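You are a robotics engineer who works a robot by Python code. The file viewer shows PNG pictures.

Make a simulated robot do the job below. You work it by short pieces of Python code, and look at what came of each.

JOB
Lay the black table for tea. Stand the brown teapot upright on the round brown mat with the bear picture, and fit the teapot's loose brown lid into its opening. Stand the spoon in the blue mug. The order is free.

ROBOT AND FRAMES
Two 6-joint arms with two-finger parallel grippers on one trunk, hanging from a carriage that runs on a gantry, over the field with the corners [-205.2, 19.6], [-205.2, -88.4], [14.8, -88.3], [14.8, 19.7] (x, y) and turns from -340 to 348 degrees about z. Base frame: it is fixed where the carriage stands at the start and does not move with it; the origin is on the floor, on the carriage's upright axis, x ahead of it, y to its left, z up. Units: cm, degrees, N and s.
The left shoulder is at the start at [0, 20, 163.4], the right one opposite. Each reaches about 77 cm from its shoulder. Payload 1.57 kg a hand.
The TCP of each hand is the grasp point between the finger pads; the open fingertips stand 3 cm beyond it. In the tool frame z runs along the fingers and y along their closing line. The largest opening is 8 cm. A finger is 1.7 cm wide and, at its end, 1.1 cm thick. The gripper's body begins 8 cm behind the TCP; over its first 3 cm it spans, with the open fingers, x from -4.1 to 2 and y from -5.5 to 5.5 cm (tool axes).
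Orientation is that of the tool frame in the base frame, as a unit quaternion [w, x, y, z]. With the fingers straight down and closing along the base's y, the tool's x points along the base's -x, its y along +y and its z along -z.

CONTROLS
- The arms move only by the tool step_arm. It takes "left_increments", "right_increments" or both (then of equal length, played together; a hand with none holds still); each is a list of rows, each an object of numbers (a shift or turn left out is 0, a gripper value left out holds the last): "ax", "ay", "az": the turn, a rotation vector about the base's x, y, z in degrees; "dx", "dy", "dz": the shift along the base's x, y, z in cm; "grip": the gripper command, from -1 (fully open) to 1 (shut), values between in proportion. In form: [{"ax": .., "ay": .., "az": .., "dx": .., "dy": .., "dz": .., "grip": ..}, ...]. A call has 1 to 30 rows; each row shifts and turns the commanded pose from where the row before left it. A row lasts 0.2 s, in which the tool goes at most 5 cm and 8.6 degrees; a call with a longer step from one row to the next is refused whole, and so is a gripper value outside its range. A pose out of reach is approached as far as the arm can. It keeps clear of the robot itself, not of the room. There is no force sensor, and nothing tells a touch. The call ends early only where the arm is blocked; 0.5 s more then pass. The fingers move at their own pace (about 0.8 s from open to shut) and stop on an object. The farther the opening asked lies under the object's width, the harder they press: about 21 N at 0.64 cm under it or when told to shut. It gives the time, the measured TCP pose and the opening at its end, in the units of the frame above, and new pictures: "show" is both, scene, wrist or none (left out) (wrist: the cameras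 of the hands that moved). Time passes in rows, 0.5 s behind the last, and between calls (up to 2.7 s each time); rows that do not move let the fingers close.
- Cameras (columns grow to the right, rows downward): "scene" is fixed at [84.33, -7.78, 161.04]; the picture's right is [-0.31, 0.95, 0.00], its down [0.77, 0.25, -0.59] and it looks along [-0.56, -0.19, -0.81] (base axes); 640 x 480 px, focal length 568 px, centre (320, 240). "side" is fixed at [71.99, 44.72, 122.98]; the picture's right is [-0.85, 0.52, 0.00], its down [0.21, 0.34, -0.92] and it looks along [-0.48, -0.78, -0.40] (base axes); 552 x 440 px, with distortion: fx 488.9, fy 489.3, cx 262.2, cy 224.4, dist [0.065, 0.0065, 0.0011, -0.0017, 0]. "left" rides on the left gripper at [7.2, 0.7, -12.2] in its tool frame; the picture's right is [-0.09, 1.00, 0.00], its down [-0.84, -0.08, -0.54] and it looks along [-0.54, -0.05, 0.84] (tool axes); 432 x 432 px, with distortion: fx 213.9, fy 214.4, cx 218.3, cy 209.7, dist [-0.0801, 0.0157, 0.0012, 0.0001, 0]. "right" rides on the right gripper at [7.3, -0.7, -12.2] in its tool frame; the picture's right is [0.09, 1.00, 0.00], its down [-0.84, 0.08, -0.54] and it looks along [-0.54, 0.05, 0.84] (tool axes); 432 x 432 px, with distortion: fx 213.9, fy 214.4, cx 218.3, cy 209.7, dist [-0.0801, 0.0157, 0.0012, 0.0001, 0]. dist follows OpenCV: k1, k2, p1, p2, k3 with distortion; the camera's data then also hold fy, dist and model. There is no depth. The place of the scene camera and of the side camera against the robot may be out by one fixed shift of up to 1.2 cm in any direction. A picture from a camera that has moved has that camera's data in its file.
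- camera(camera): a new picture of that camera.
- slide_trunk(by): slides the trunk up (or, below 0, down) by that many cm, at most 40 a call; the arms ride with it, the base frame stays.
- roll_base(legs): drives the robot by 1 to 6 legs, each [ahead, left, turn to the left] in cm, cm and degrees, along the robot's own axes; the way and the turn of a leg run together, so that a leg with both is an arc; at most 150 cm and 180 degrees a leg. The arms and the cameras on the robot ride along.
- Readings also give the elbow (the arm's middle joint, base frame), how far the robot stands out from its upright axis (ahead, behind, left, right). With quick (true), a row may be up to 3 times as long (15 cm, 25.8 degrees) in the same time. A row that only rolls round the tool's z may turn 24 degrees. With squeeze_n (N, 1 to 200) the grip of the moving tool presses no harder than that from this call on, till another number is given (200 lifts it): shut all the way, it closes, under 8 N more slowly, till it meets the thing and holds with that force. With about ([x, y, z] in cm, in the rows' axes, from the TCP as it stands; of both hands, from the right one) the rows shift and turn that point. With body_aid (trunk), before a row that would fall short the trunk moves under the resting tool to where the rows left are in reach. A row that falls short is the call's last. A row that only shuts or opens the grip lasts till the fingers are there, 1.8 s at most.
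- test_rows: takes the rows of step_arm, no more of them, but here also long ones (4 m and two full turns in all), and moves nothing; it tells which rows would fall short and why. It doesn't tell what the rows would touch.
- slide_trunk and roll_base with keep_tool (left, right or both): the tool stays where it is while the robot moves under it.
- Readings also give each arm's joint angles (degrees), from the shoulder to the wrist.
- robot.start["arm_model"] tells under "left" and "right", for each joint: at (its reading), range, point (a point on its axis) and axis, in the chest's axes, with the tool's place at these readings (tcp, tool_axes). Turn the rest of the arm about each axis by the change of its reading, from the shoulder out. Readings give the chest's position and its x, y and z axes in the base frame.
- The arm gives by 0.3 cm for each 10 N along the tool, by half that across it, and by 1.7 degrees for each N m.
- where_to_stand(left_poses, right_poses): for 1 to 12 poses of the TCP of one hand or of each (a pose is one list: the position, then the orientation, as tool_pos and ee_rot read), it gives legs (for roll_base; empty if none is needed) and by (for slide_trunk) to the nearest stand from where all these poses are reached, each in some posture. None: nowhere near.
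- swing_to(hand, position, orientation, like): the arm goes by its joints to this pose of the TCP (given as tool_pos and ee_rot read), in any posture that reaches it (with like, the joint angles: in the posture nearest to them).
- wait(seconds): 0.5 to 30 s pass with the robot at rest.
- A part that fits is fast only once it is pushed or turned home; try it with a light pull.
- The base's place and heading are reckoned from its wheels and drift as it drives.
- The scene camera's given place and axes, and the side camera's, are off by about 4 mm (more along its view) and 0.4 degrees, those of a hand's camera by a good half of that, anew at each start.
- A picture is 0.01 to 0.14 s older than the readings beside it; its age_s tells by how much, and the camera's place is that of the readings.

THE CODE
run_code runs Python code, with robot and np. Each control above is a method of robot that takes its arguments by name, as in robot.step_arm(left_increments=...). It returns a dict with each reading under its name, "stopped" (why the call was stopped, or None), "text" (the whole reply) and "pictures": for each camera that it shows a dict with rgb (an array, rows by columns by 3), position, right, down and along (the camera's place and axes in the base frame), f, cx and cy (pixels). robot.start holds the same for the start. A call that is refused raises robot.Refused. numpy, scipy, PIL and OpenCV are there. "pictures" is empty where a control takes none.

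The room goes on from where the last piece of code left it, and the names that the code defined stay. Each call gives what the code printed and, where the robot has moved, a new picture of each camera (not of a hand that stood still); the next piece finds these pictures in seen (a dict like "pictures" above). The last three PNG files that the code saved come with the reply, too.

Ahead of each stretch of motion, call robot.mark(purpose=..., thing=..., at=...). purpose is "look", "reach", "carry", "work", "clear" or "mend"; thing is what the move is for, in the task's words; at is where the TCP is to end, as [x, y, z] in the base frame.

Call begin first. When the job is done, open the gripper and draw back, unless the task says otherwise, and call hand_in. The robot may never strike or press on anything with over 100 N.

Request:
begin()

```text
The code runs in /workdir/runs/start0.
time_s: 0.0
left_tool_pos: [27.3, -2.45, 100.05]
left_ee_rot: [0.0, 0.0, 1.0, 0.0]
left_grip_width: 7.99
left_joint angles: [-39.4, 31.0, 0.0, 22.5, 0.0, -53.5, 39.4]
left_elbow: [14.23, 7.97, 138.92]
right_tool_pos: [33.98, -43.13, 105.77]
right_ee_rot: [0.0, 0.0, 1.0, 0.0]
right_grip_width: 8.01
right_joint angles: [34.4, 45.3, 0.0, 9.7, 0.0, -55.0, -34.4]
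right_elbow: [19.38, -33.23, 144.83]
trunk travel left (down, up): [-63.4, 0.2]
robot x, y, heading: [-0.23, 0.21, -0.1]
stands out: [39.1, 9.4, 28.8, 48.7]
chest position: [-0.02, -0.09, 163.44]
chest axes: [[1.0, 0.0, 0.0], [0.0, 1.0, 0.0], [0.0, 0.0, 1.0]]
at 0 s; pictures: scene, right, left, side
```

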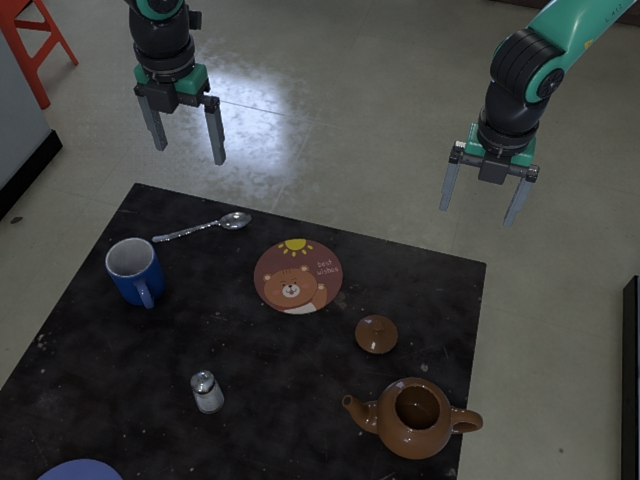

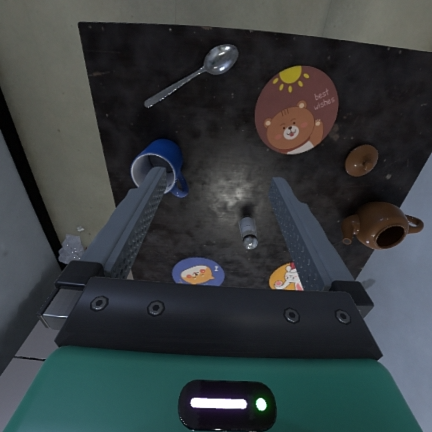

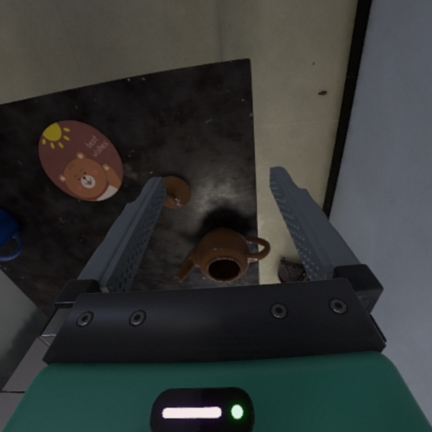

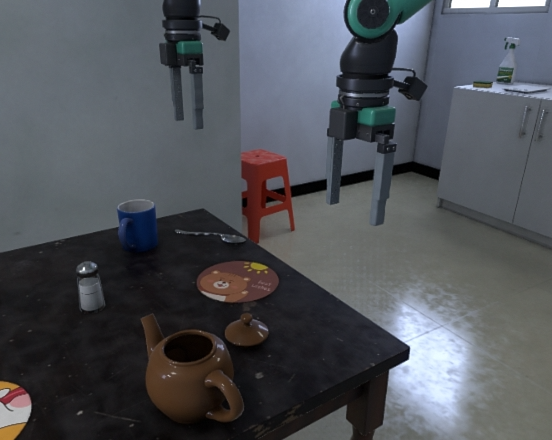

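```python
import numpy as np, cv2
from PIL import Image
S=robot.start
print(S.keys())
for k,p in S['pictures'].items():
    print(k,{a:(b if a!='rgb' else b.shape) for a,b in p.items()})
print(S['arm_model'])
print(S['text'])
def crop(p,x0,y0,x1,y1,sc,name,gamma=0.7,grid=10):
    im=p['rgb'][y0:y1,x0:x1]
    im=(255*(im/255.)**gamma).astype(np.uint8)
    im=cv2.resize(im,None,fx=sc,fy=sc,interpolation=cv2.INTER_CUBIC)
    if grid:
        for x in range((x0//grid+1)*grid,x1,grid):
            X=int((x-x0+0.5)*sc); cv2.line(im,(X,0),(X,6),(255,255,0),1)
            if x%(2*grid)==0: cv2.putText(im,str(x),(X-12,18),0,0.4,(255,255,0),1)
        for y in range((y0//grid+1)*grid,y1,grid):
            Y=int((y-y0+0.5)*sc); cv2.line(im,(0,Y),(6,Y),(255,255,0),1)
            if y%(2*grid)==0: cv2.putText(im,str(y),(8,Y+4),0,0.4,(255,255,0),1)
    Image.fromarray(im).save(name); return im
P0=S['pictures']
crop(P0['scene'],330,300,500,470,6,'a.png')
crop(P0['side'],120,290,290,435,6,'b.png')
crop(P0['scene'],90,190,270,320,6,'c.png')
```

```text
dict_keys(['stopped', 'text', 'time_s', 'left_tool_pos', 'left_ee_rot', 'left_grip_width', 'left_joint angles', 'left_elbow', 'right_tool_pos', 'right_ee_rot', 'right_grip_width', 'right_joint angles', 'right_elbow', 'trunk travel left (down, up)', 'robot x, y, heading', 'stands out', 'chest position', 'chest axes', 'pictures', 'arm_model'])
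scene {'position': array([ 84.33,  -7.78, 161.04]), 'right': array([-0.3137,  0.9495,  0.    ]), 'down': array([ 0.7657,  0.253 , -0.5913]), 'along': array([-0.5615, -0.1855, -0.8064]), 'f': 568.4, 'cx': 320.0, 'cy': 240.0, 'age_s': 0.076, 'rgb': (480, 640, 3)}
right {'position': array([ 26.64, -43.96, 117.99]), 'right': array([-9.250e-02,  9.958e-01,  3.000e-04]), 'down': array([0.8373, 0.0776, 0.5412]), 'along': array([ 0.539 ,  0.0503, -0.8408]), 'f': 213.9, 'cx': 218.3, 'cy': 209.7, 'fy': 214.4, 'dist': array([-0.0801,  0.0157,  0.0012,  0.0001,  0.    ]), 'model': 'radial', 'age_s': 0.026, 'rgb': (432, 432, 3)}
left {'position': array([ 20.2 ,  -1.73, 112.08]), 'right': array([ 9.310e-02,  9.956e-01, -2.000e-04]), 'down': array([ 0.8364, -0.0781,  0.5425]), 'along': array([ 0.5401, -0.0508, -0.8401]), 'f': 213.9, 'cx': 218.3, 'cy': 209.7, 'fy': 214.4, 'dist': array([-0.0801,  0.0157,  0.0012,  0.0001,  0.    ]), 'model': 'radial', 'age_s': 0.032, 'rgb': (432, 432, 3)}
side {'position': array([ 71.99,  44.72, 122.98]), 'right': array([-0.8529,  0.522 ,  0.    ]), 'down': array([ 0.2066,  0.3375, -0.9184]), 'along': array([-0.4794, -0.7833, -0.3957]), 'f': 488.9, 'cx': 262.2, 'cy': 224.4, 'fy': 489.3, 'dist': array([ 0.065 ,  0.0065,  0.0011, -0.0017,  0.    ]), 'model': 'radial', 'age_s': 0.052, 'rgb': (440, 552, 3)}
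{'left': {'at': [-39.36, 31.04, 0.0, 22.48, 0.0, -53.51, 39.36], 'range': [[-107.0, 107.0], [-66.0, 124.0], [0.0, 0.0], [2.0, 147.0], [-164.0, 164.0], [-55.0, 115.0], [-172.0, 172.0]], 'point': [[0.0, 19.96, 9.52], [0.0, 19.96, 0.0], [3.62, 16.99, -7.78], [14.29, 8.24, -24.23], [17.43, 5.66, -31.39], [27.37, -2.49, -40.89], [27.37, -2.49, -47.89]], 'axis': [[0.0, 0.0, 1.0], [-0.6341, -0.7732, 0.0], [0.0, 0.0, 0.0], [-0.6341, -0.7732, 0.0], [-0.6217, 0.5099, 0.5946], [-0.6342, -0.7732, -0.0001], [-0.0001, 0.0, 1.0]], 'slides': [False, False, False, False, False, False, False], 'tcp': [27.37, -2.49, -63.39], 'tool_axes': [[-1.0, 0.0, -0.0001], [0.0, 1.0, 0.0], [0.0001, 0.0, -1.0]]}, 'right': {'at': [34.4, 45.26, 0.0, 9.75, 0.0, -55.0, -34.39], 'range': [[-107.0, 107.0], [-66.0, 124.0], [0.0, 0.0], [2.0, 147.0], [-164.0, 164.0], [-55.0, 115.0], [-172.0, 172.0]], 'point': [[0.0, -19.96, 9.52], [0.0, -19.96, 0.0], [5.33, -23.6, -6.39], [19.69, -33.44, -18.95], [23.2, -35.84, -26.0], [34.0, -43.24, -35.17], [34.0, -43.24, -42.17]], 'axis': [[0.0, 0.0, -1.0], [-0.5649, -0.8251, 0.0], [0.0, 0.0, 0.0], [-0.5649, -0.8251, 0.0], [0.676, -0.4628, -0.5735], [-0.5649, -0.8252, 0.0], [0.0001, -0.0001, -1.0]], 'slides': [False, False, False, False, False, False, False], 'tcp': [34.01, -43.24, -57.67], 'tool_axes': [[-1.0, 0.0, -0.0001], [0.0, 1.0, -0.0001], [0.0001, -0.0001, -1.0]]}}
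time_s: 0.0
left_tool_pos: [27.3, -2.45, 100.05]
left_ee_rot: [0.0, 0.0, 1.0, 0.0]
left_grip_width: 7.99
left_joint angles: [-39.4, 31.0, 0.0, 22.5, 0.0, -53.5, 39.4]
left_elbow: [14.23, 7.97, 138.92]
right_tool_pos: [33.98, -43.13, 105.77]
right_ee_rot: [0.0, 0.0, 1.0, 0.0]
right_grip_width: 8.01
right_joint angles: [34.4, 45.3, 0.0, 9.7, 0.0, -55.0, -34.4]
right_elbow: [19.38, -33.23, 144.83]
trunk travel left (down, up): [-63.4, 0.2]
robot x, y, heading: [-0.23, 0.21, -0.1]
stands out: [39.1, 9.4, 28.8, 48.7]
chest position: [-0.02, -0.09, 163.44]
chest axes: [[1.0, 0.0, 0.0], [0.0, 1.0, 0.0], [0.0, 0.0, 1.0]]
at 0 s; pictures: a.png, b.png, c.png
```

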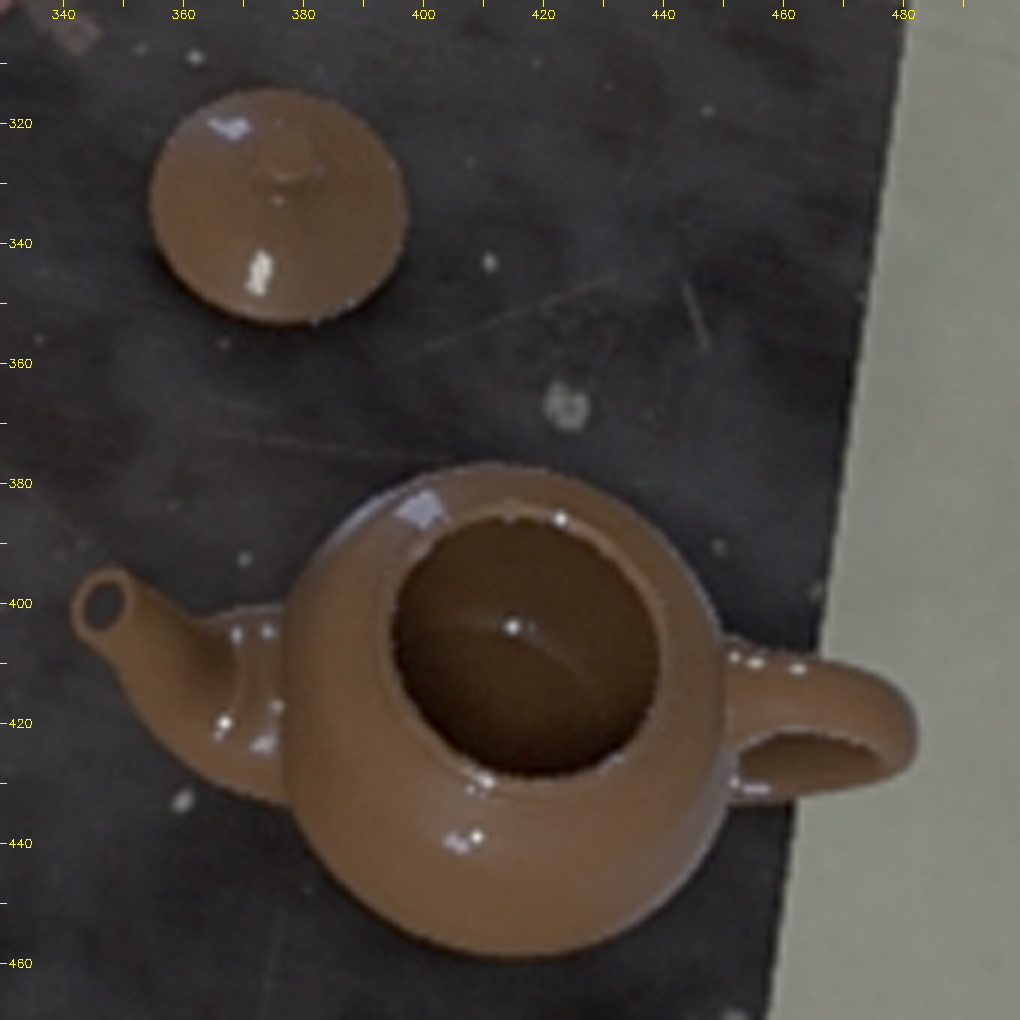

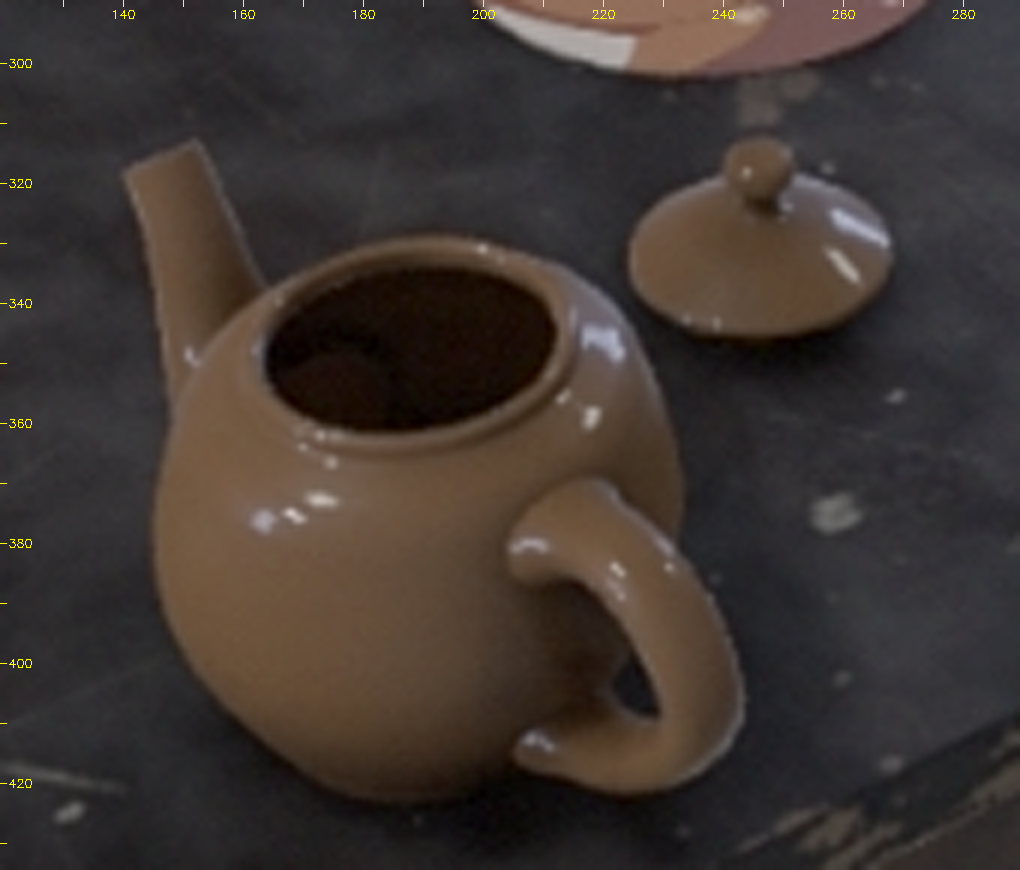

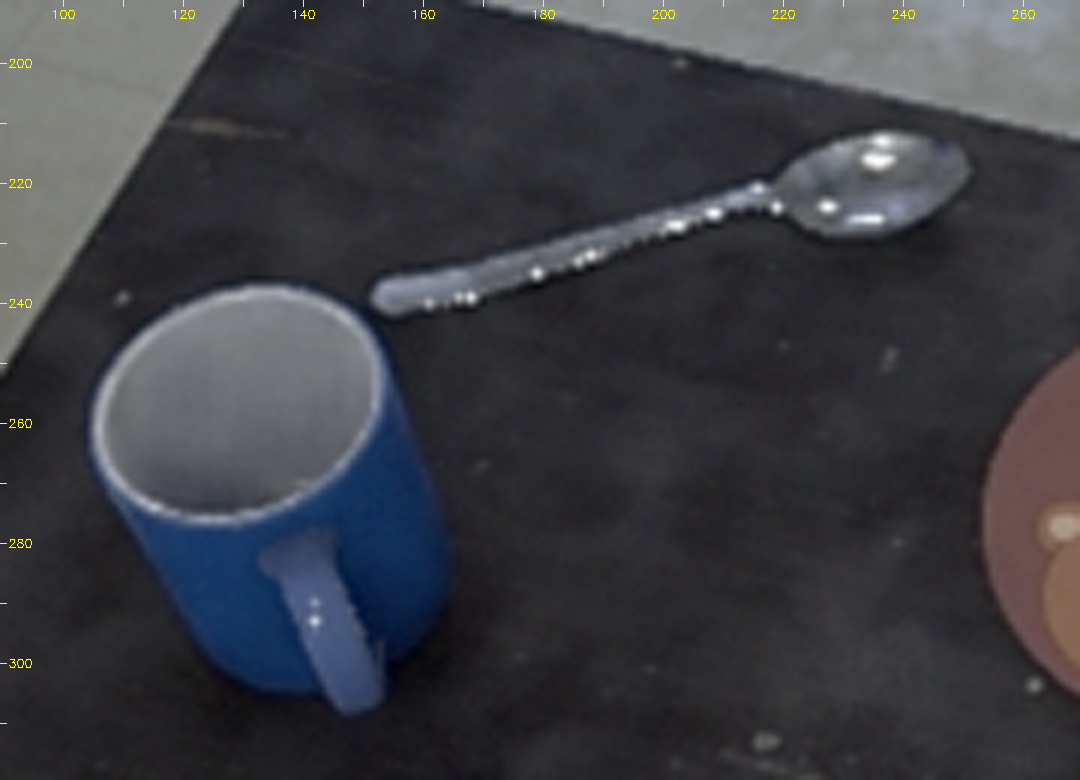

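```python
crop(P0['side'],100,185,300,315,5,'a.png')
crop(P0['right'],110,10,432,270,4,'b.png')
crop(P0['left'],20,40,300,300,4,'c.png',gamma=0.55)
```

```text
at 0 s; pictures: a.png, b.png, c.png
```

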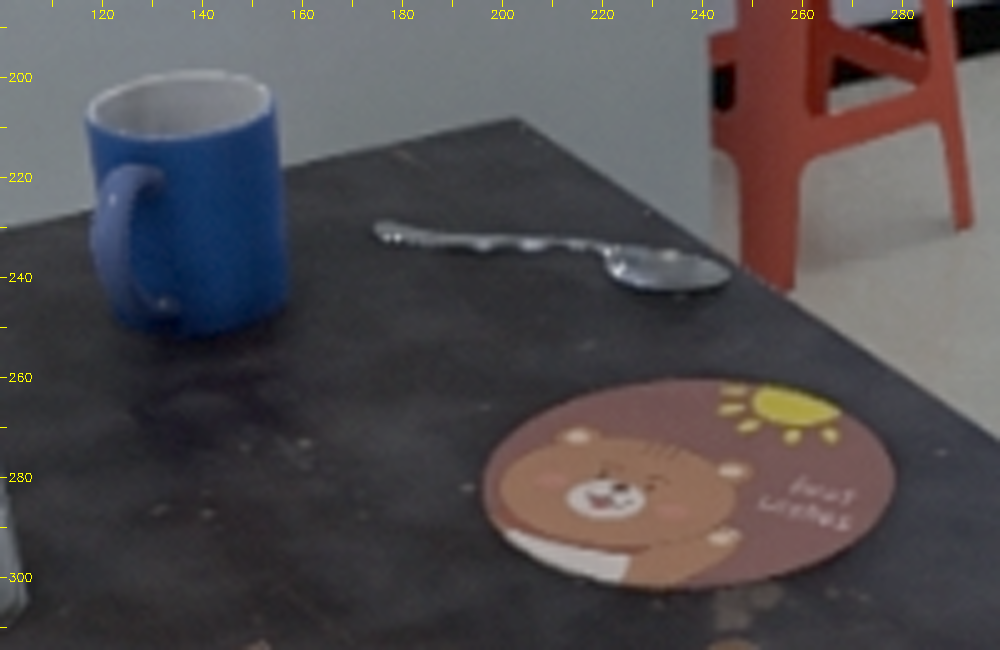

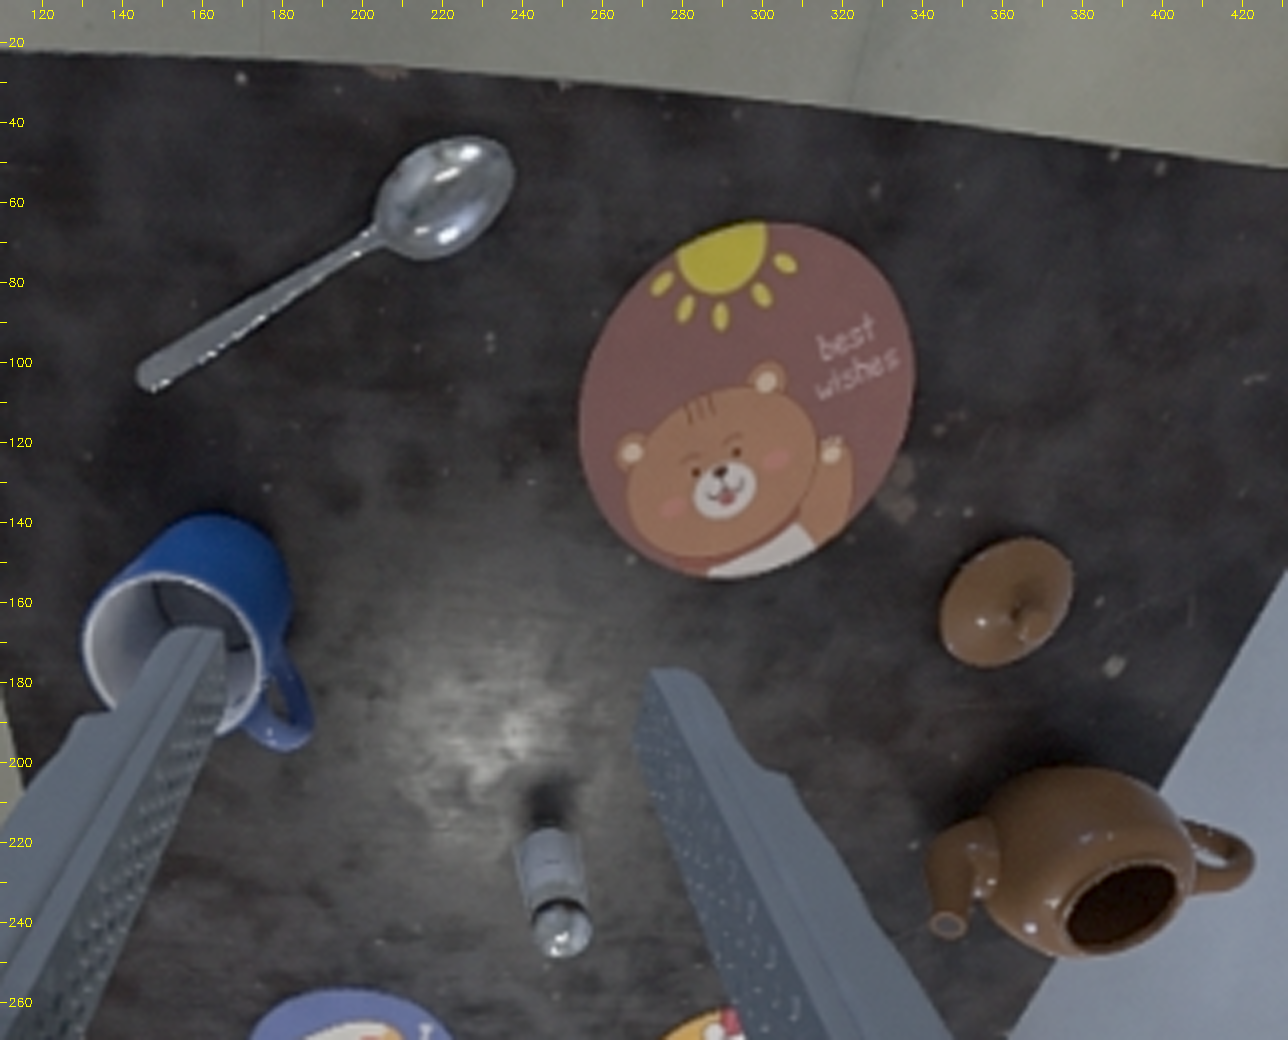

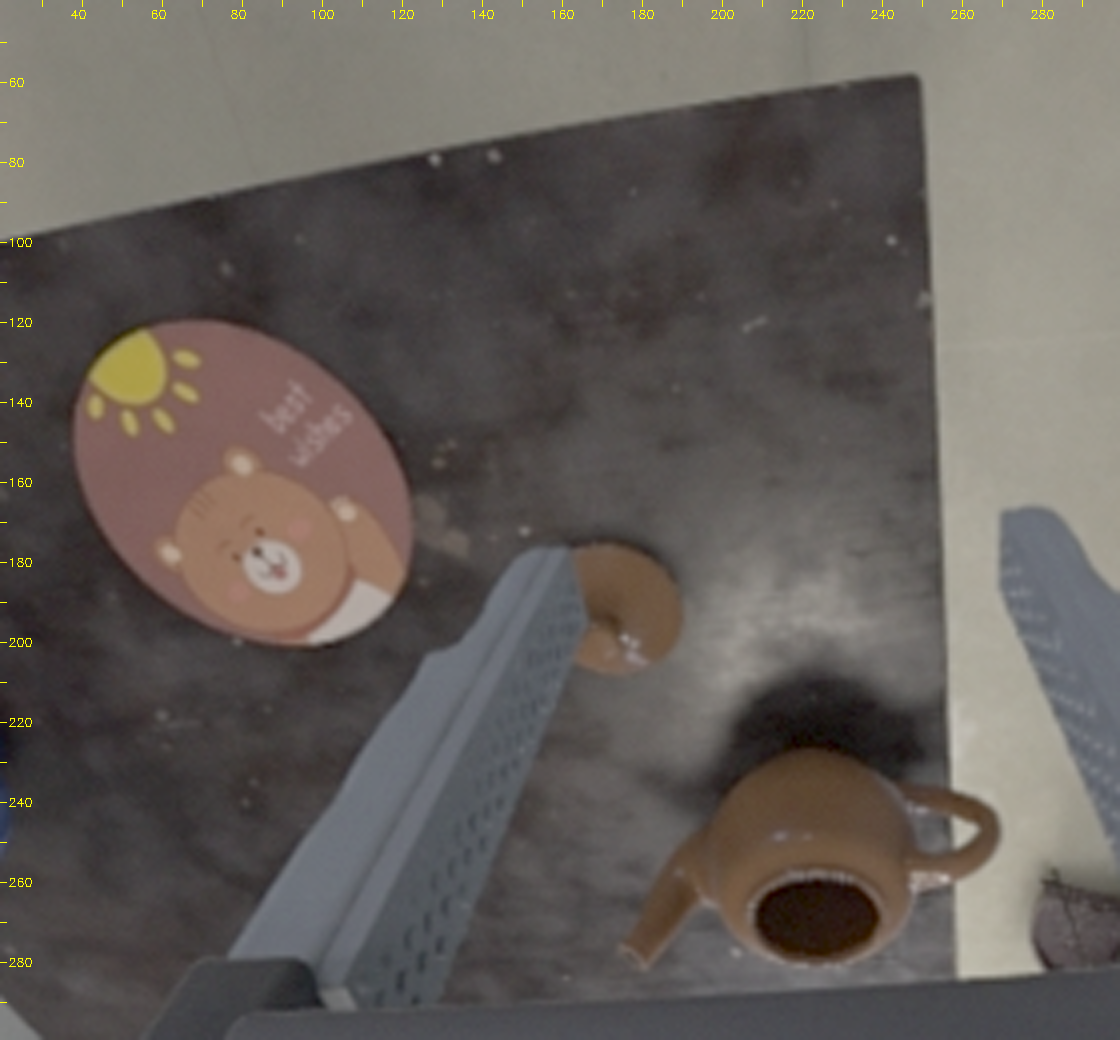

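```python
from scipy.optimize import least_squares
from scipy.spatial.transform import Rotation as Rot
def camR(p): return np.array([p['right'],p['down'],p['along']],float)
def Kd(p):
    return np.array([[p['f'],0,p['cx']],[0,p.get('fy',p['f']),p['cy']],[0,0,1.]]), np.array(p.get('dist',np.zeros(5)),float)
def ray(p,u,v):
    K,d=Kd(p); x=cv2.undistortPoints(np.array([[[u,v]]],float),K,d)[0,0]
    r=camR(p).T@np.array([x[0],x[1],1.]); return np.array(p['position'],float), r/np.linalg.norm(r)
def proj(p,X):
    X=np.atleast_2d(X).astype(float); Y=(X-p['position'])@camR(p).T
    K,d=Kd(p); x=Y[:,:2]/Y[:,2:3]
    r2=(x**2).sum(1); f=1+d[0]*r2+d[1]*r2**2+d[4]*r2**3
    xd=x[:,0]*f+2*d[2]*x[:,0]*x[:,1]+d[3]*(r2+2*x[:,0]**2)
    yd=x[:,1]*f+d[2]*(r2+2*x[:,1]**2)+2*d[3]*x[:,0]*x[:,1]
    return np.c_[K[0,0]*xd+K[0,2],K[1,1]*yd+K[1,2]]
def onz(p,u,v,z):
    o,r=ray(p,u,v); return o+r*(z-o[2])/r[2]
def tri(obs):
    A=np.zeros((3,3));b=np.zeros(3);R=[]
    for p,u,v in obs:
        o,r=ray(p,u,v);M=np.eye(3)-np.outer(r,r);A+=M;b+=M@o;R.append((o,M))
    X=np.linalg.solve(A,b); return X,[round(float(np.linalg.norm(M@(X-o))),2) for o,M in R]
np.set_printoptions(precision=2,suppress=True,linewidth=160)
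# pixel index coordinates
pts={
 'nose':{'scene':(290.5,287),'side':(223.2,281.7),'right':(289.4,127.4),'left':(83.7,177.5)},
 'spot':{'scene':(423.7,367),'side':(258.8,374.8),'right':(387.7,175.7)},
 'spot2':{'scene':(362,308.8),'side':(0,0),'right':(358.3,137),'left':(150.3,172)},
 'earL':{'scene':(267,277),'side':(215,271.7),'right':(267.3,122.4),'left':(61.8,177.8)},
 'earR':{'side':(246,278.6),'right':(300.8,104.6),'left':(79.7,155.2)},
 'paw':{'side':(244,292),'right':(317.2,122.3),'left':(105.7,167.3)},
 'spout':{'scene':(346.5,400),'side':(146.3,315.8),'right':(346.2,240.3),'left':(177.5,278.5)},
 'cornerL':{'scene':(486,263),'side':(409.5,348),'left':(249,58)},
 'cornerR':{'scene':(135,183),'side':(203,208.3),'right':(78,22)},
 'spoonend':{'scene':(151.3,239),'side':(174.5,230.3),'right':(143.8,105.3)},
 'knob':{'scene':(378,326),'side':(246,317.5),'right':(365.5,166.5)},
}
del pts['spot2']['side']
for n,d in pts.items():
    print(n,*tri([(P0[c],*uv) for c,uv in d.items()]))
    h={c:uv for c,uv in d.items() if c in('left','right')}
    if len(h)==2: print('    hands',*tri([(P0[c],*uv) for c,uv in h.items()]))
    h={c:uv for c,uv in d.items() if c in('scene','side')}
    if len(h)==2: print('    fixed',*tri([(P0[c],*uv) for c,uv in h.items()]))
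crop(P0['scene'],240,225,360,325,8,'a.png')
crop(P0['scene'],120,120,240,200,8,'b.png')
crop(P0['scene'],420,170,540,280,8,'c.png')
```

```text
nose [ 34.72 -29.62  74.58] [0.79, 0.78, 0.82, 0.34]
    hands [ 34.08 -29.3   74.96] [0.13, 0.13]
    fixed [ 35.84 -29.15  75.56] [0.29, 0.29]
spot [42.41 -3.75 74.47] [0.57, 0.5, 0.82]
    fixed [43.1  -3.7  75.05] [0.19, 0.19]
spot2 [ 34.78 -15.63  74.76] [1.17, 1.19, 0.37]
    hands [ 33.96 -15.43  76.16] [0.09, 0.09]
earL [ 34.22 -34.22  74.59] [0.65, 0.7, 0.81, 0.3]
    hands [ 33.63 -33.82  74.99] [0.13, 0.13]
    fixed [ 35.16 -33.9   75.36] [0.22, 0.22]
earR [ 30.07 -28.48  74.92] [0.74, 0.5, 0.28]
    hands [ 29.75 -28.2   74.95] [0.1, 0.1]
paw [ 32.86 -24.36  74.91] [0.73, 0.55, 0.23]
    hands [ 32.52 -24.09  74.99] [0.15, 0.15]
spout [ 54.98 -13.42  83.23] [0.48, 0.7, 0.75, 0.21]
    hands [ 54.2  -13.26  83.47] [0.11, 0.11]
    fixed [ 55.6  -13.32  83.98] [0.16, 0.16]
cornerL [18.69  2.8  74.1 ] [0.42, 0.43, 0.52]
    fixed [19.52  2.87 74.74] [0.12, 0.12]
cornerR [ 21.14 -68.26  74.22] [0.74, 0.61, 1.0]
    fixed [ 22.05 -67.81  74.86] [0.36, 0.36]
spoonend [ 33.35 -57.99  74.54] [0.48, 0.62, 0.91]
    fixed [ 34.08 -57.66  75.2 ] [0.16, 0.16]
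knob [ 39.58 -12.67  78.03] [0.49, 0.45, 0.52]
    fixed [ 40.22 -12.38  78.72] [0.19, 0.19]
at 0 s; pictures: a.png, b.png, c.png
```

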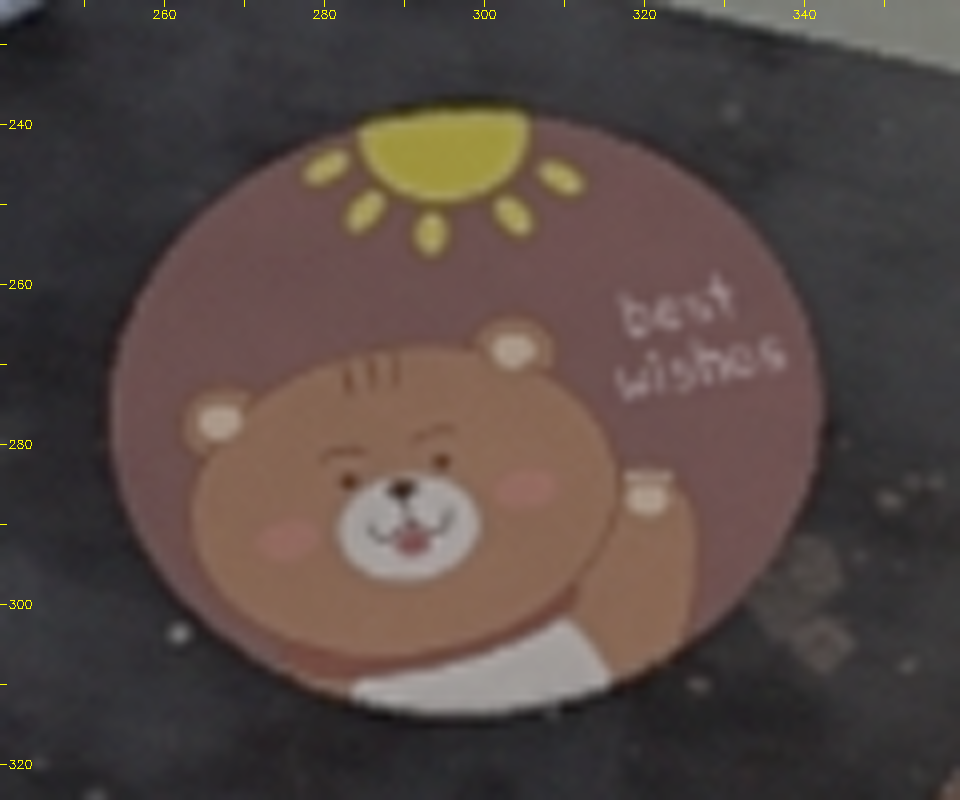

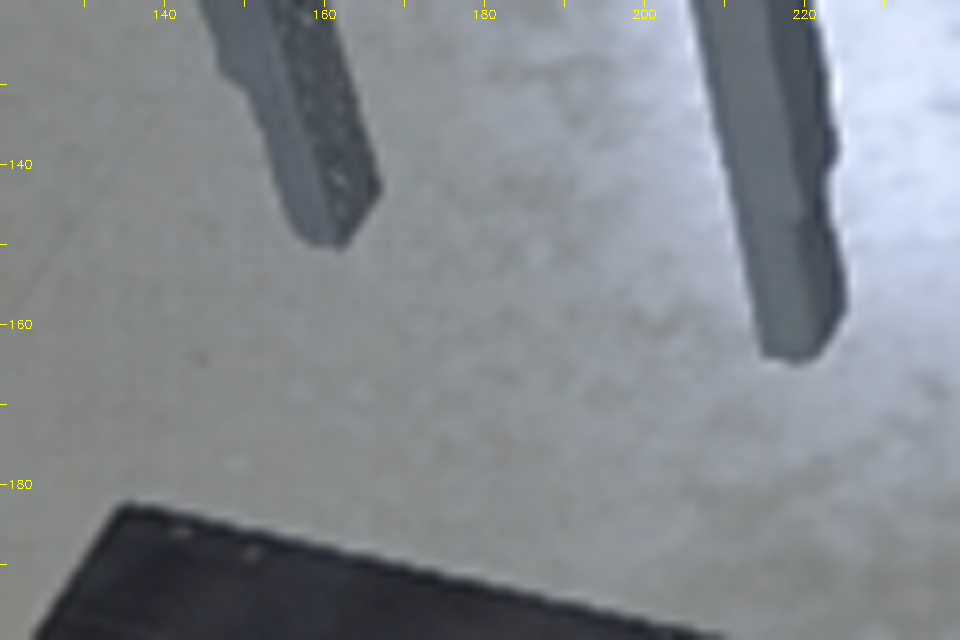

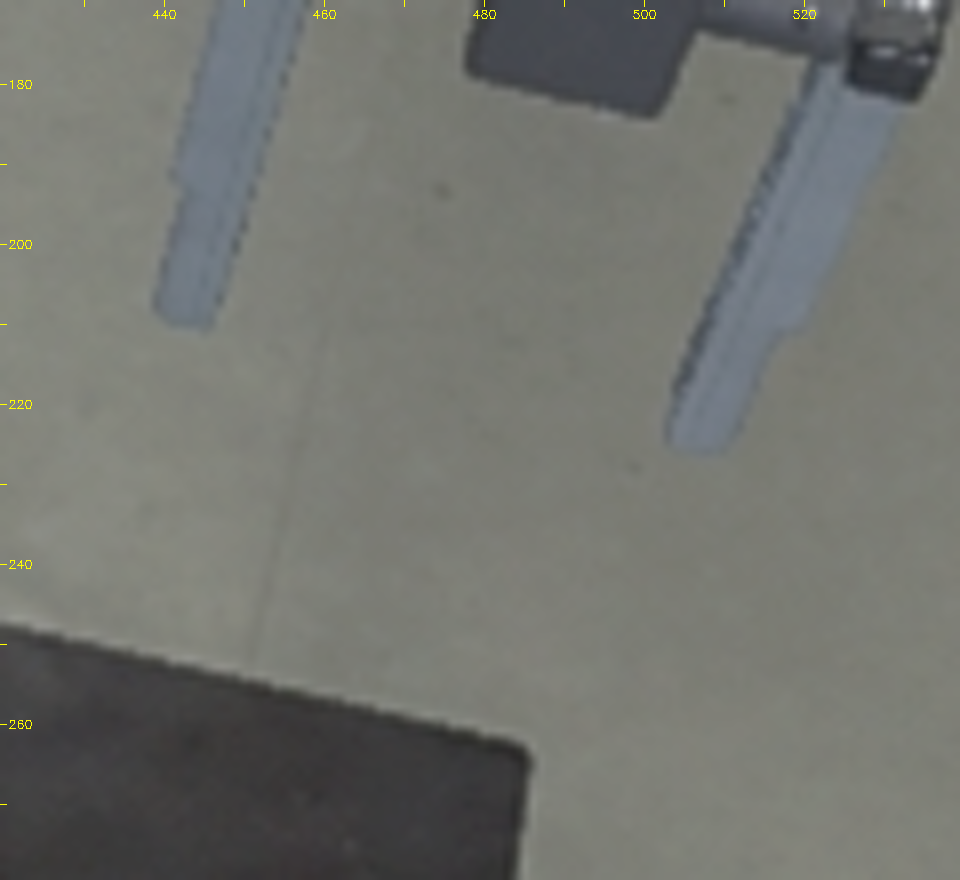

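```python
def Rq(q): return Rot.from_quat([q[1],q[2],q[3],q[0]]).as_matrix()
def tipbox(pos,q,w):
    R=Rq(q);L=[]
    for s in(-1,1):
        c=[[-.85,s*w/2,3],[.85,s*w/2,3],[.85,s*(w/2+1.1),3],[-.85,s*(w/2+1.1),3],[-.85,s*w/2,3]]
        L.append(np.array(pos)+np.array(c)@R.T)
    return L
def over(p,box,sc,lines,name,gamma=0.7,dots=()):
    x0,y0,x1,y1=box
    im=crop(p,x0,y0,x1,y1,sc,name,gamma)
    for L in lines:
        uv=proj(p,L); q=((uv-[x0,y0]+0.5)*sc).astype(np.int32)
        cv2.polylines(im,[q],False,(0,255,0),1,cv2.LINE_AA)
    for X in dots:
        uv=proj(p,X)[0]; q=((uv-[x0,y0]+0.5)*sc).astype(int); cv2.circle(im,(int(q[0]),int(q[1])),3,(255,0,0),-1)
    Image.fromarray(im).save(name); return im
tb=tipbox(S['left_tool_pos'],S['left_ee_rot'],8)+tipbox(S['right_tool_pos'],S['right_ee_rot'],8)
a=over(P0['scene'],(135,120,240,180),8,tb,'a.png'); b=over(P0['scene'],(425,180,530,240),8,tb,'a.png')
Image.fromarray(np.vstack([a,b])).save('a.png')
a=over(P0['side'],(150,85,255,145),8,tb,'b.png'); b=over(P0['side'],(305,175,410,235),8,tb,'b.png')
Image.fromarray(np.vstack([a,b])).save('b.png')
a=over(P0['left'],(130,150,310,220),6,tb,'c.png'); b=over(P0['right'],(130,150,310,220),6,tb,'c.png')
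Image.fromarray(np.vstack([a,b])).save('c.png')
```

```text
at 0 s; pictures: a.png, b.png, c.png
```

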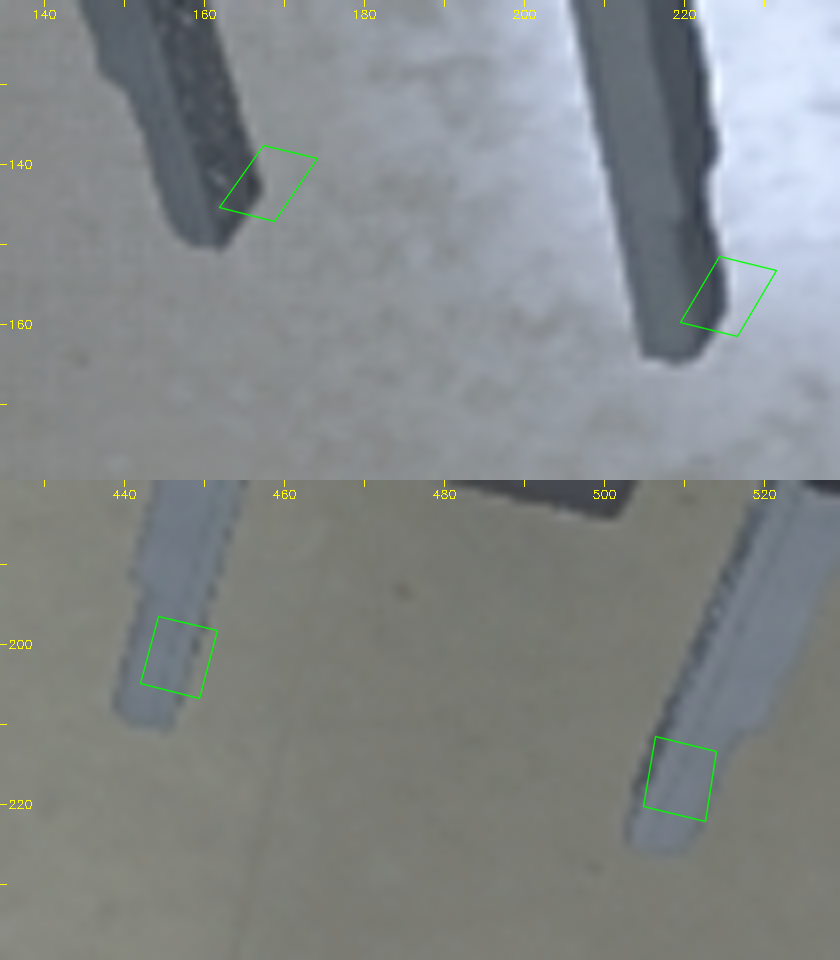

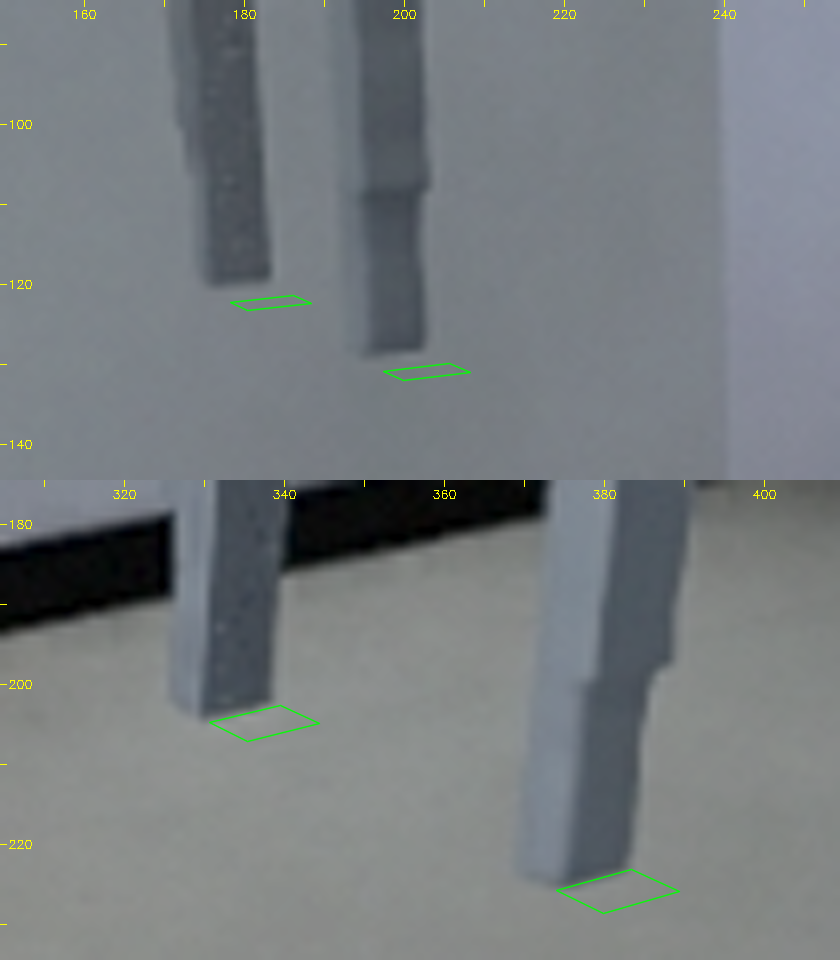

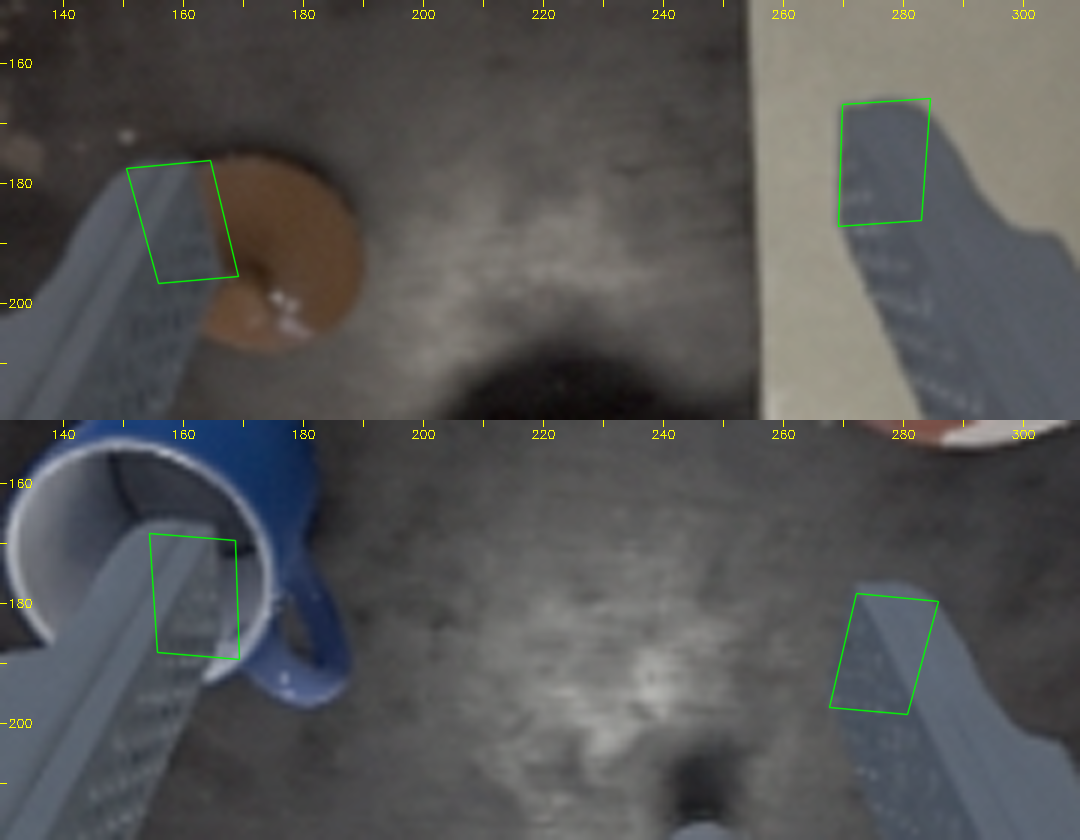

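```python
pts['nose']['scene']=(289.7,285.6); pts['earL']['scene']=(267,277.1); pts['earR']['scene']=(303.4,268.2); pts['paw']['scene']=(320.3,286.6)
pts['spot2']={'scene':(362,308.8),'left':(150.3,172)}
pts['sun1']={'scene':(280,245.3),'right':(274.8,80),'left':(43.2,141)}
pts['sun3']={'scene':(293.3,253.5),'right':(289.6,88.3),'left':(60.3,144.3),'side':(249.3,269.8)}
pts['sun5']={'scene':(309.5,246.6),'right':(305.5,75),'left':(66,129),'side':(265,271.4)}
pts['spotA']={'scene':(261.8,303.5),'right':(267.3,149.3),'side':(193,282)}
pts['spotB']={'scene':(202.8,200),'right':(169.7,28.8)}
pts['cornerL']={'scene':(486.3,263),'side':(409.5,348),'left':(249.3,57.8)}
del pts['cornerL']
del pts['knob']; del pts['spoonend']
pts['cornerR']['scene']=(134.5,182)
LP=np.array(S['left_tool_pos']);RP=np.array(S['right_tool_pos'])
def fp(P,x,s,outer=False,w=8.2): return P+np.array([x*.85,s*(w/2+(1.0 if outer else 0)),-3])
known=[('scene',fp(RP,1,-1),(162.3,150.9)),('scene',fp(RP,1,1),(214.3,164.2)),('scene',fp(LP,1,-1),(446,210.8)),('scene',fp(LP,1,1),(502.8,225.5)),
('side',fp(RP,-1,-1),(183.3,119.5)),('side',fp(RP,1,1,True),(194.7,129)),('side',fp(LP,1,-1),(329.8,204.2)),('side',fp(LP,-1,-1),(338.5,202.2)),('side',fp(LP,1,1,True),(375,225.5)),
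('left',fp(LP,-1,-1),(161.5,176)),('left',fp(LP,-1,1),(269.8,167)),('right',fp(RP,-1,-1),(165,167)),('right',fp(RP,-1,1),(272,176.8))]
cams=['scene','side','left','right']
def corr(p,c6):
    # c6: shift in camera axes, rotation (deg) in camera axes
    R=camR(p); q=dict(p); q['position']=np.array(p['position'])+R.T@c6[:3]
    R2=Rot.from_rotvec(np.radians(c6[3:])).as_matrix()@R
    q['right'],q['down'],q['along']=R2; return q
names=list(pts)
flat=['nose','earL','earR','paw','sun1','sun3','sun5']; tab=['spot','spot2','spotA','spotB','cornerR']
X0=np.array([tri([(P0[c],*uv) for c,uv in pts[n].items()])[0] for n in names])
def unpack(v):
    sh=v[:3]; C={}
    for i,c in enumerate(cams):
        c6=v[3+6*i:9+6*i].copy()
        if c in('scene','side'): c6[:3]+=camR(P0[c])@sh
        C[c]=c6
    return C,v[27],v[28],v[29:].reshape(-1,3)
def res(v):
    C,zt,zm,X=unpack(v); Q={c:corr(P0[c],C[c]) for c in cams}; r=[v[:3]/0.7]
    for i,c in enumerate(cams):
        s=(0.3,0.3) if i<2 else (0.15,0.2)
        r+= [v[3+6*i:6+6*i]/s[0], v[6+6*i:9+6*i]/s[1]]
    for n,x in zip(names,X):
        for c,uv in pts[n].items(): r.append((proj(Q[c],x)[0]-uv)/0.5)
        if n in flat: r.append([(x[2]-zm)/0.03])
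        if n in tab: r.append([(x[2]-zt)/0.05])
    for c,x,uv in known: r.append((proj(Q[c],x)[0]-uv)/(0.8 if c in('scene','side') else 1.2))
    return np.concatenate(r)
v0=np.r_[np.zeros(27),74.5,75,X0.ravel()]
sol=least_squares(res,v0,loss='soft_l1',f_scale=2); CC,zt,zm,X=unpack(sol.x)
print(sol.cost,sol.x[:3],zt,zm); print(CC)
cov=np.linalg.inv(sol.jac.T@sol.jac); print(np.sqrt(np.diag(cov))[27:35])
Q0={c:corr(P0[c],CC[c]) for c in cams}
for n,x in zip(names,X): print(n,x,{c:(proj(Q0[c],x)[0]-uv).round(1).tolist() for c,uv in pts[n].items()})
for c,x,uv in known: print(c,proj(Q0[c],x)[0]-uv)
```

```text
9.688003271170393 [-0.73 -0.07 -0.63] 74.58123732781596 74.81343542472666
{'scene': array([ 0.13, -0.29,  0.98, -0.3 , -0.34, -0.07]), 'side': array([ 0.64,  0.53,  0.68, -0.09, -0.2 ,  0.2 ]), 'left': array([ 0.08,  0.  ,  0.04, -0.01, -0.09, -0.  ]), 'right': array([0.13, 0.09, 0.08, 0.28, 0.09, 0.09])}
[0.12 0.1  0.09 0.08 0.1  0.1  0.09 0.12]
nose [ 34.3  -29.23  74.82] {'scene': [-0.2, 0.1], 'side': [0.2, 0.3], 'right': [-0.0, 0.0], 'left': [-0.1, 0.0]}
spot [41.92 -3.48 74.58] {'scene': [-0.0, -0.0], 'side': [-0.0, 0.0], 'right': [0.0, 0.0]}
spot2 [ 34.68 -15.83  74.58] {'scene': [-0.1, -0.0], 'left': [0.1, -0.1]}
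earL [ 33.85 -33.72  74.81] {'scene': [-0.3, -0.1], 'side': [0.1, 0.1], 'right': [0.1, 0.0], 'left': [0.2, -0.1]}
earR [ 29.96 -28.12  74.81] {'side': [-0.1, 0.1], 'right': [0.1, -0.1], 'left': [0.0, 0.2], 'scene': [0.1, -0.3]}
paw [ 32.74 -24.    74.81] {'side': [-0.1, -0.0], 'right': [-0.0, 0.2], 'left': [0.0, -0.1], 'scene': [0.1, -0.2]}
spout [ 54.42 -13.15  83.4 ] {'scene': [0.1, 0.2], 'side': [0.0, -0.1], 'right': [0.0, -0.1], 'left': [-0.1, -0.0]}
cornerR [ 20.69 -67.49  74.57] {'scene': [0.5, 0.1], 'side': [-0.3, -0.3], 'right': [-0.2, 0.0]}
sun1 [ 26.54 -33.89  74.81] {'scene': [0.1, 0.0], 'right': [-0.1, 0.1], 'left': [-0.0, -0.0]}
sun3 [ 27.53 -30.92  74.81] {'scene': [0.1, 0.1], 'right': [-0.0, 0.0], 'left': [-0.0, 0.0], 'side': [0.1, -0.1]}
sun5 [ 25.12 -28.62  74.81] {'scene': [-0.1, 0.0], 'right': [-0.1, 0.2], 'left': [-0.0, 0.1], 'side': [0.5, -0.0]}
spotA [ 39.12 -32.61  74.59] {'scene': [-0.0, 0.1], 'right': [-0.1, -0.1], 'side': [0.1, 0.0]}
spotB [ 20.74 -52.39  74.58] {'scene': [-0.0, -0.1], 'right': [0.0, 0.0]}
scene [-0.49  0.2 ]
scene [ 0.26 -0.07]
scene [-0.19  0.37]
scene [ 0.32 -0.36]
side [-0.22 -0.11]
side [-0.19  0.  ]
side [-0.23 -0.05]
side [ 0.21 -0.17]
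side [-0.57  0.33]
left [0.19 0.26]
left [ 0.12 -0.21]
right [ 0.91 -0.12]
right [ 0.58 -0.55]
at 0 s; pictures: none, as the robot has not moved
```

```python
def circ(c,r,n=90):
    t=np.linspace(0,2*np.pi,n); return np.c_[c[0]+r*np.cos(t),c[1]+r*np.sin(t),np.full(n,c[2])]
def fitcirc(obs,x0,fixz=None):
    def r(v):
        z=v[2] if fixz is None else fixz
        out=[]
        for p,L in obs:
            uv=proj(p,circ([v[0],v[1],z],v[3],720))
            for q in L:
                d=np.linalg.norm(uv-q,axis=1); i=d.argmin(); t=uv[(i+1)%719]-uv[(i-1)%719]; t/=np.linalg.norm(t)
                out.append(t[0]*(q[1]-uv[i,1])-t[1]*(q[0]-uv[i,0]))
        if fixz is not None: out.append(v[2]-fixz)
        return np.array(out)
    s=least_squares(r,x0,diff_step=1e-4); return s.x,np.sqrt(np.mean(s.fun**2))
def cv(L,x0,y0,sc): return np.array(L,float)/sc+[x0,y0]-0.5
mat=fitcirc([(Q0['scene'],cv([(110,410),(823,400),(470,108),(460,716),(200,215),(720,190),(720,630),(230,630)],240,225,8)),
 (Q0['right'],cv([(580,420),(914,375),(775,222),(720,577)],110,10,4)),(Q0['left'],cv([(74,430),(413,535),(195,319),(305,646)],20,40,4)),
 (Q0['side'],cv([(483,490),(895,480),(695,378),(680,590)],100,185,5))],[31.5,-29.5,74.8,7.5],fixz=74.81)
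print('mat',mat)
opn=fitcirc([(Q0['scene'],cv([(393,635),(661,660),(515,516),(535,777),(430,548),(625,565),(620,752),(430,728)],330,300,6)),
 (Q0['side'],cv([(266,358),(558,335),(425,267),(390,432),(310,295),(520,285),(510,402),(300,412)],120,290,6)),
 (Q0['left'],cv([(755,918),(879,918),(817,877),(817,960)],20,40,4)),
 (Q0['right'],cv([(1066,928),(1177,890),(1140,866),(1100,950)],110,10,4))],[52,-4,83,3])
print('opening',opn)
lid=fitcirc([(Q0['scene'],cv([(149,200),(408,212),(272,89),(285,324),(185,122),(370,128),(370,292),(190,288)],330,300,6)),
 (Q0['side'],cv([(628,258),(893,250),(755,338),(660,310),(860,305)],120,290,6)),
 (Q0['left'],cv([(683,610),(615,675),(605,543)],20,40,4)),
 (Q0['right'],cv([(940,620),(1073,580),(1030,538),(985,666)],110,10,4))],[38,-12,76,3])
print('lid',lid)
mug=fitcirc([(Q0['scene'],cv([(91,425),(388,378),(265,284),(210,525),(140,335),(355,312),(340,470),(120,495)],90,190,6)),
 (Q0['side'],cv([(86,115),(275,97),(195,70),(170,141)],100,185,5)),
 (Q0['right'],cv([(83,640),(263,660),(160,571),(110,590),(230,595)],110,10,4))],[43,-55,84,4])
print('mug',mug)
print('knob',tri([(Q0['scene'],378,325.5),(Q0['side'],246,317.6)]))
L=[circ(mat[0][:3],mat[0][3]),circ(opn[0][:3],opn[0][3]),circ(lid[0][:3],lid[0][3]),circ(mug[0][:3],mug[0][3]),circ([*mug[0][:2],74.58],mug[0][3])]
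over(Q0['scene'],(90,190,500,470),3,L,'a.png');over(Q0['side'],(100,185,300,435),4,L,'b.png');
```

```text
mat (array([ 31.55, -28.58,  74.81,   8.01]), np.float64(0.42495052383627674))
opening (array([52.36, -3.54, 83.54,  3.02]), np.float64(0.6171941838239986))
lid (array([ 38.97, -12.28,  75.5 ,   3.57]), np.float64(0.2424584527944137))
mug (array([ 42.54, -53.65,  84.17,   3.94]), np.float64(0.3581580252537703))
knob (array([ 38.97, -12.19,  78.22]), [0.05, 0.05])
at 0 s; pictures: a.png, b.png
```

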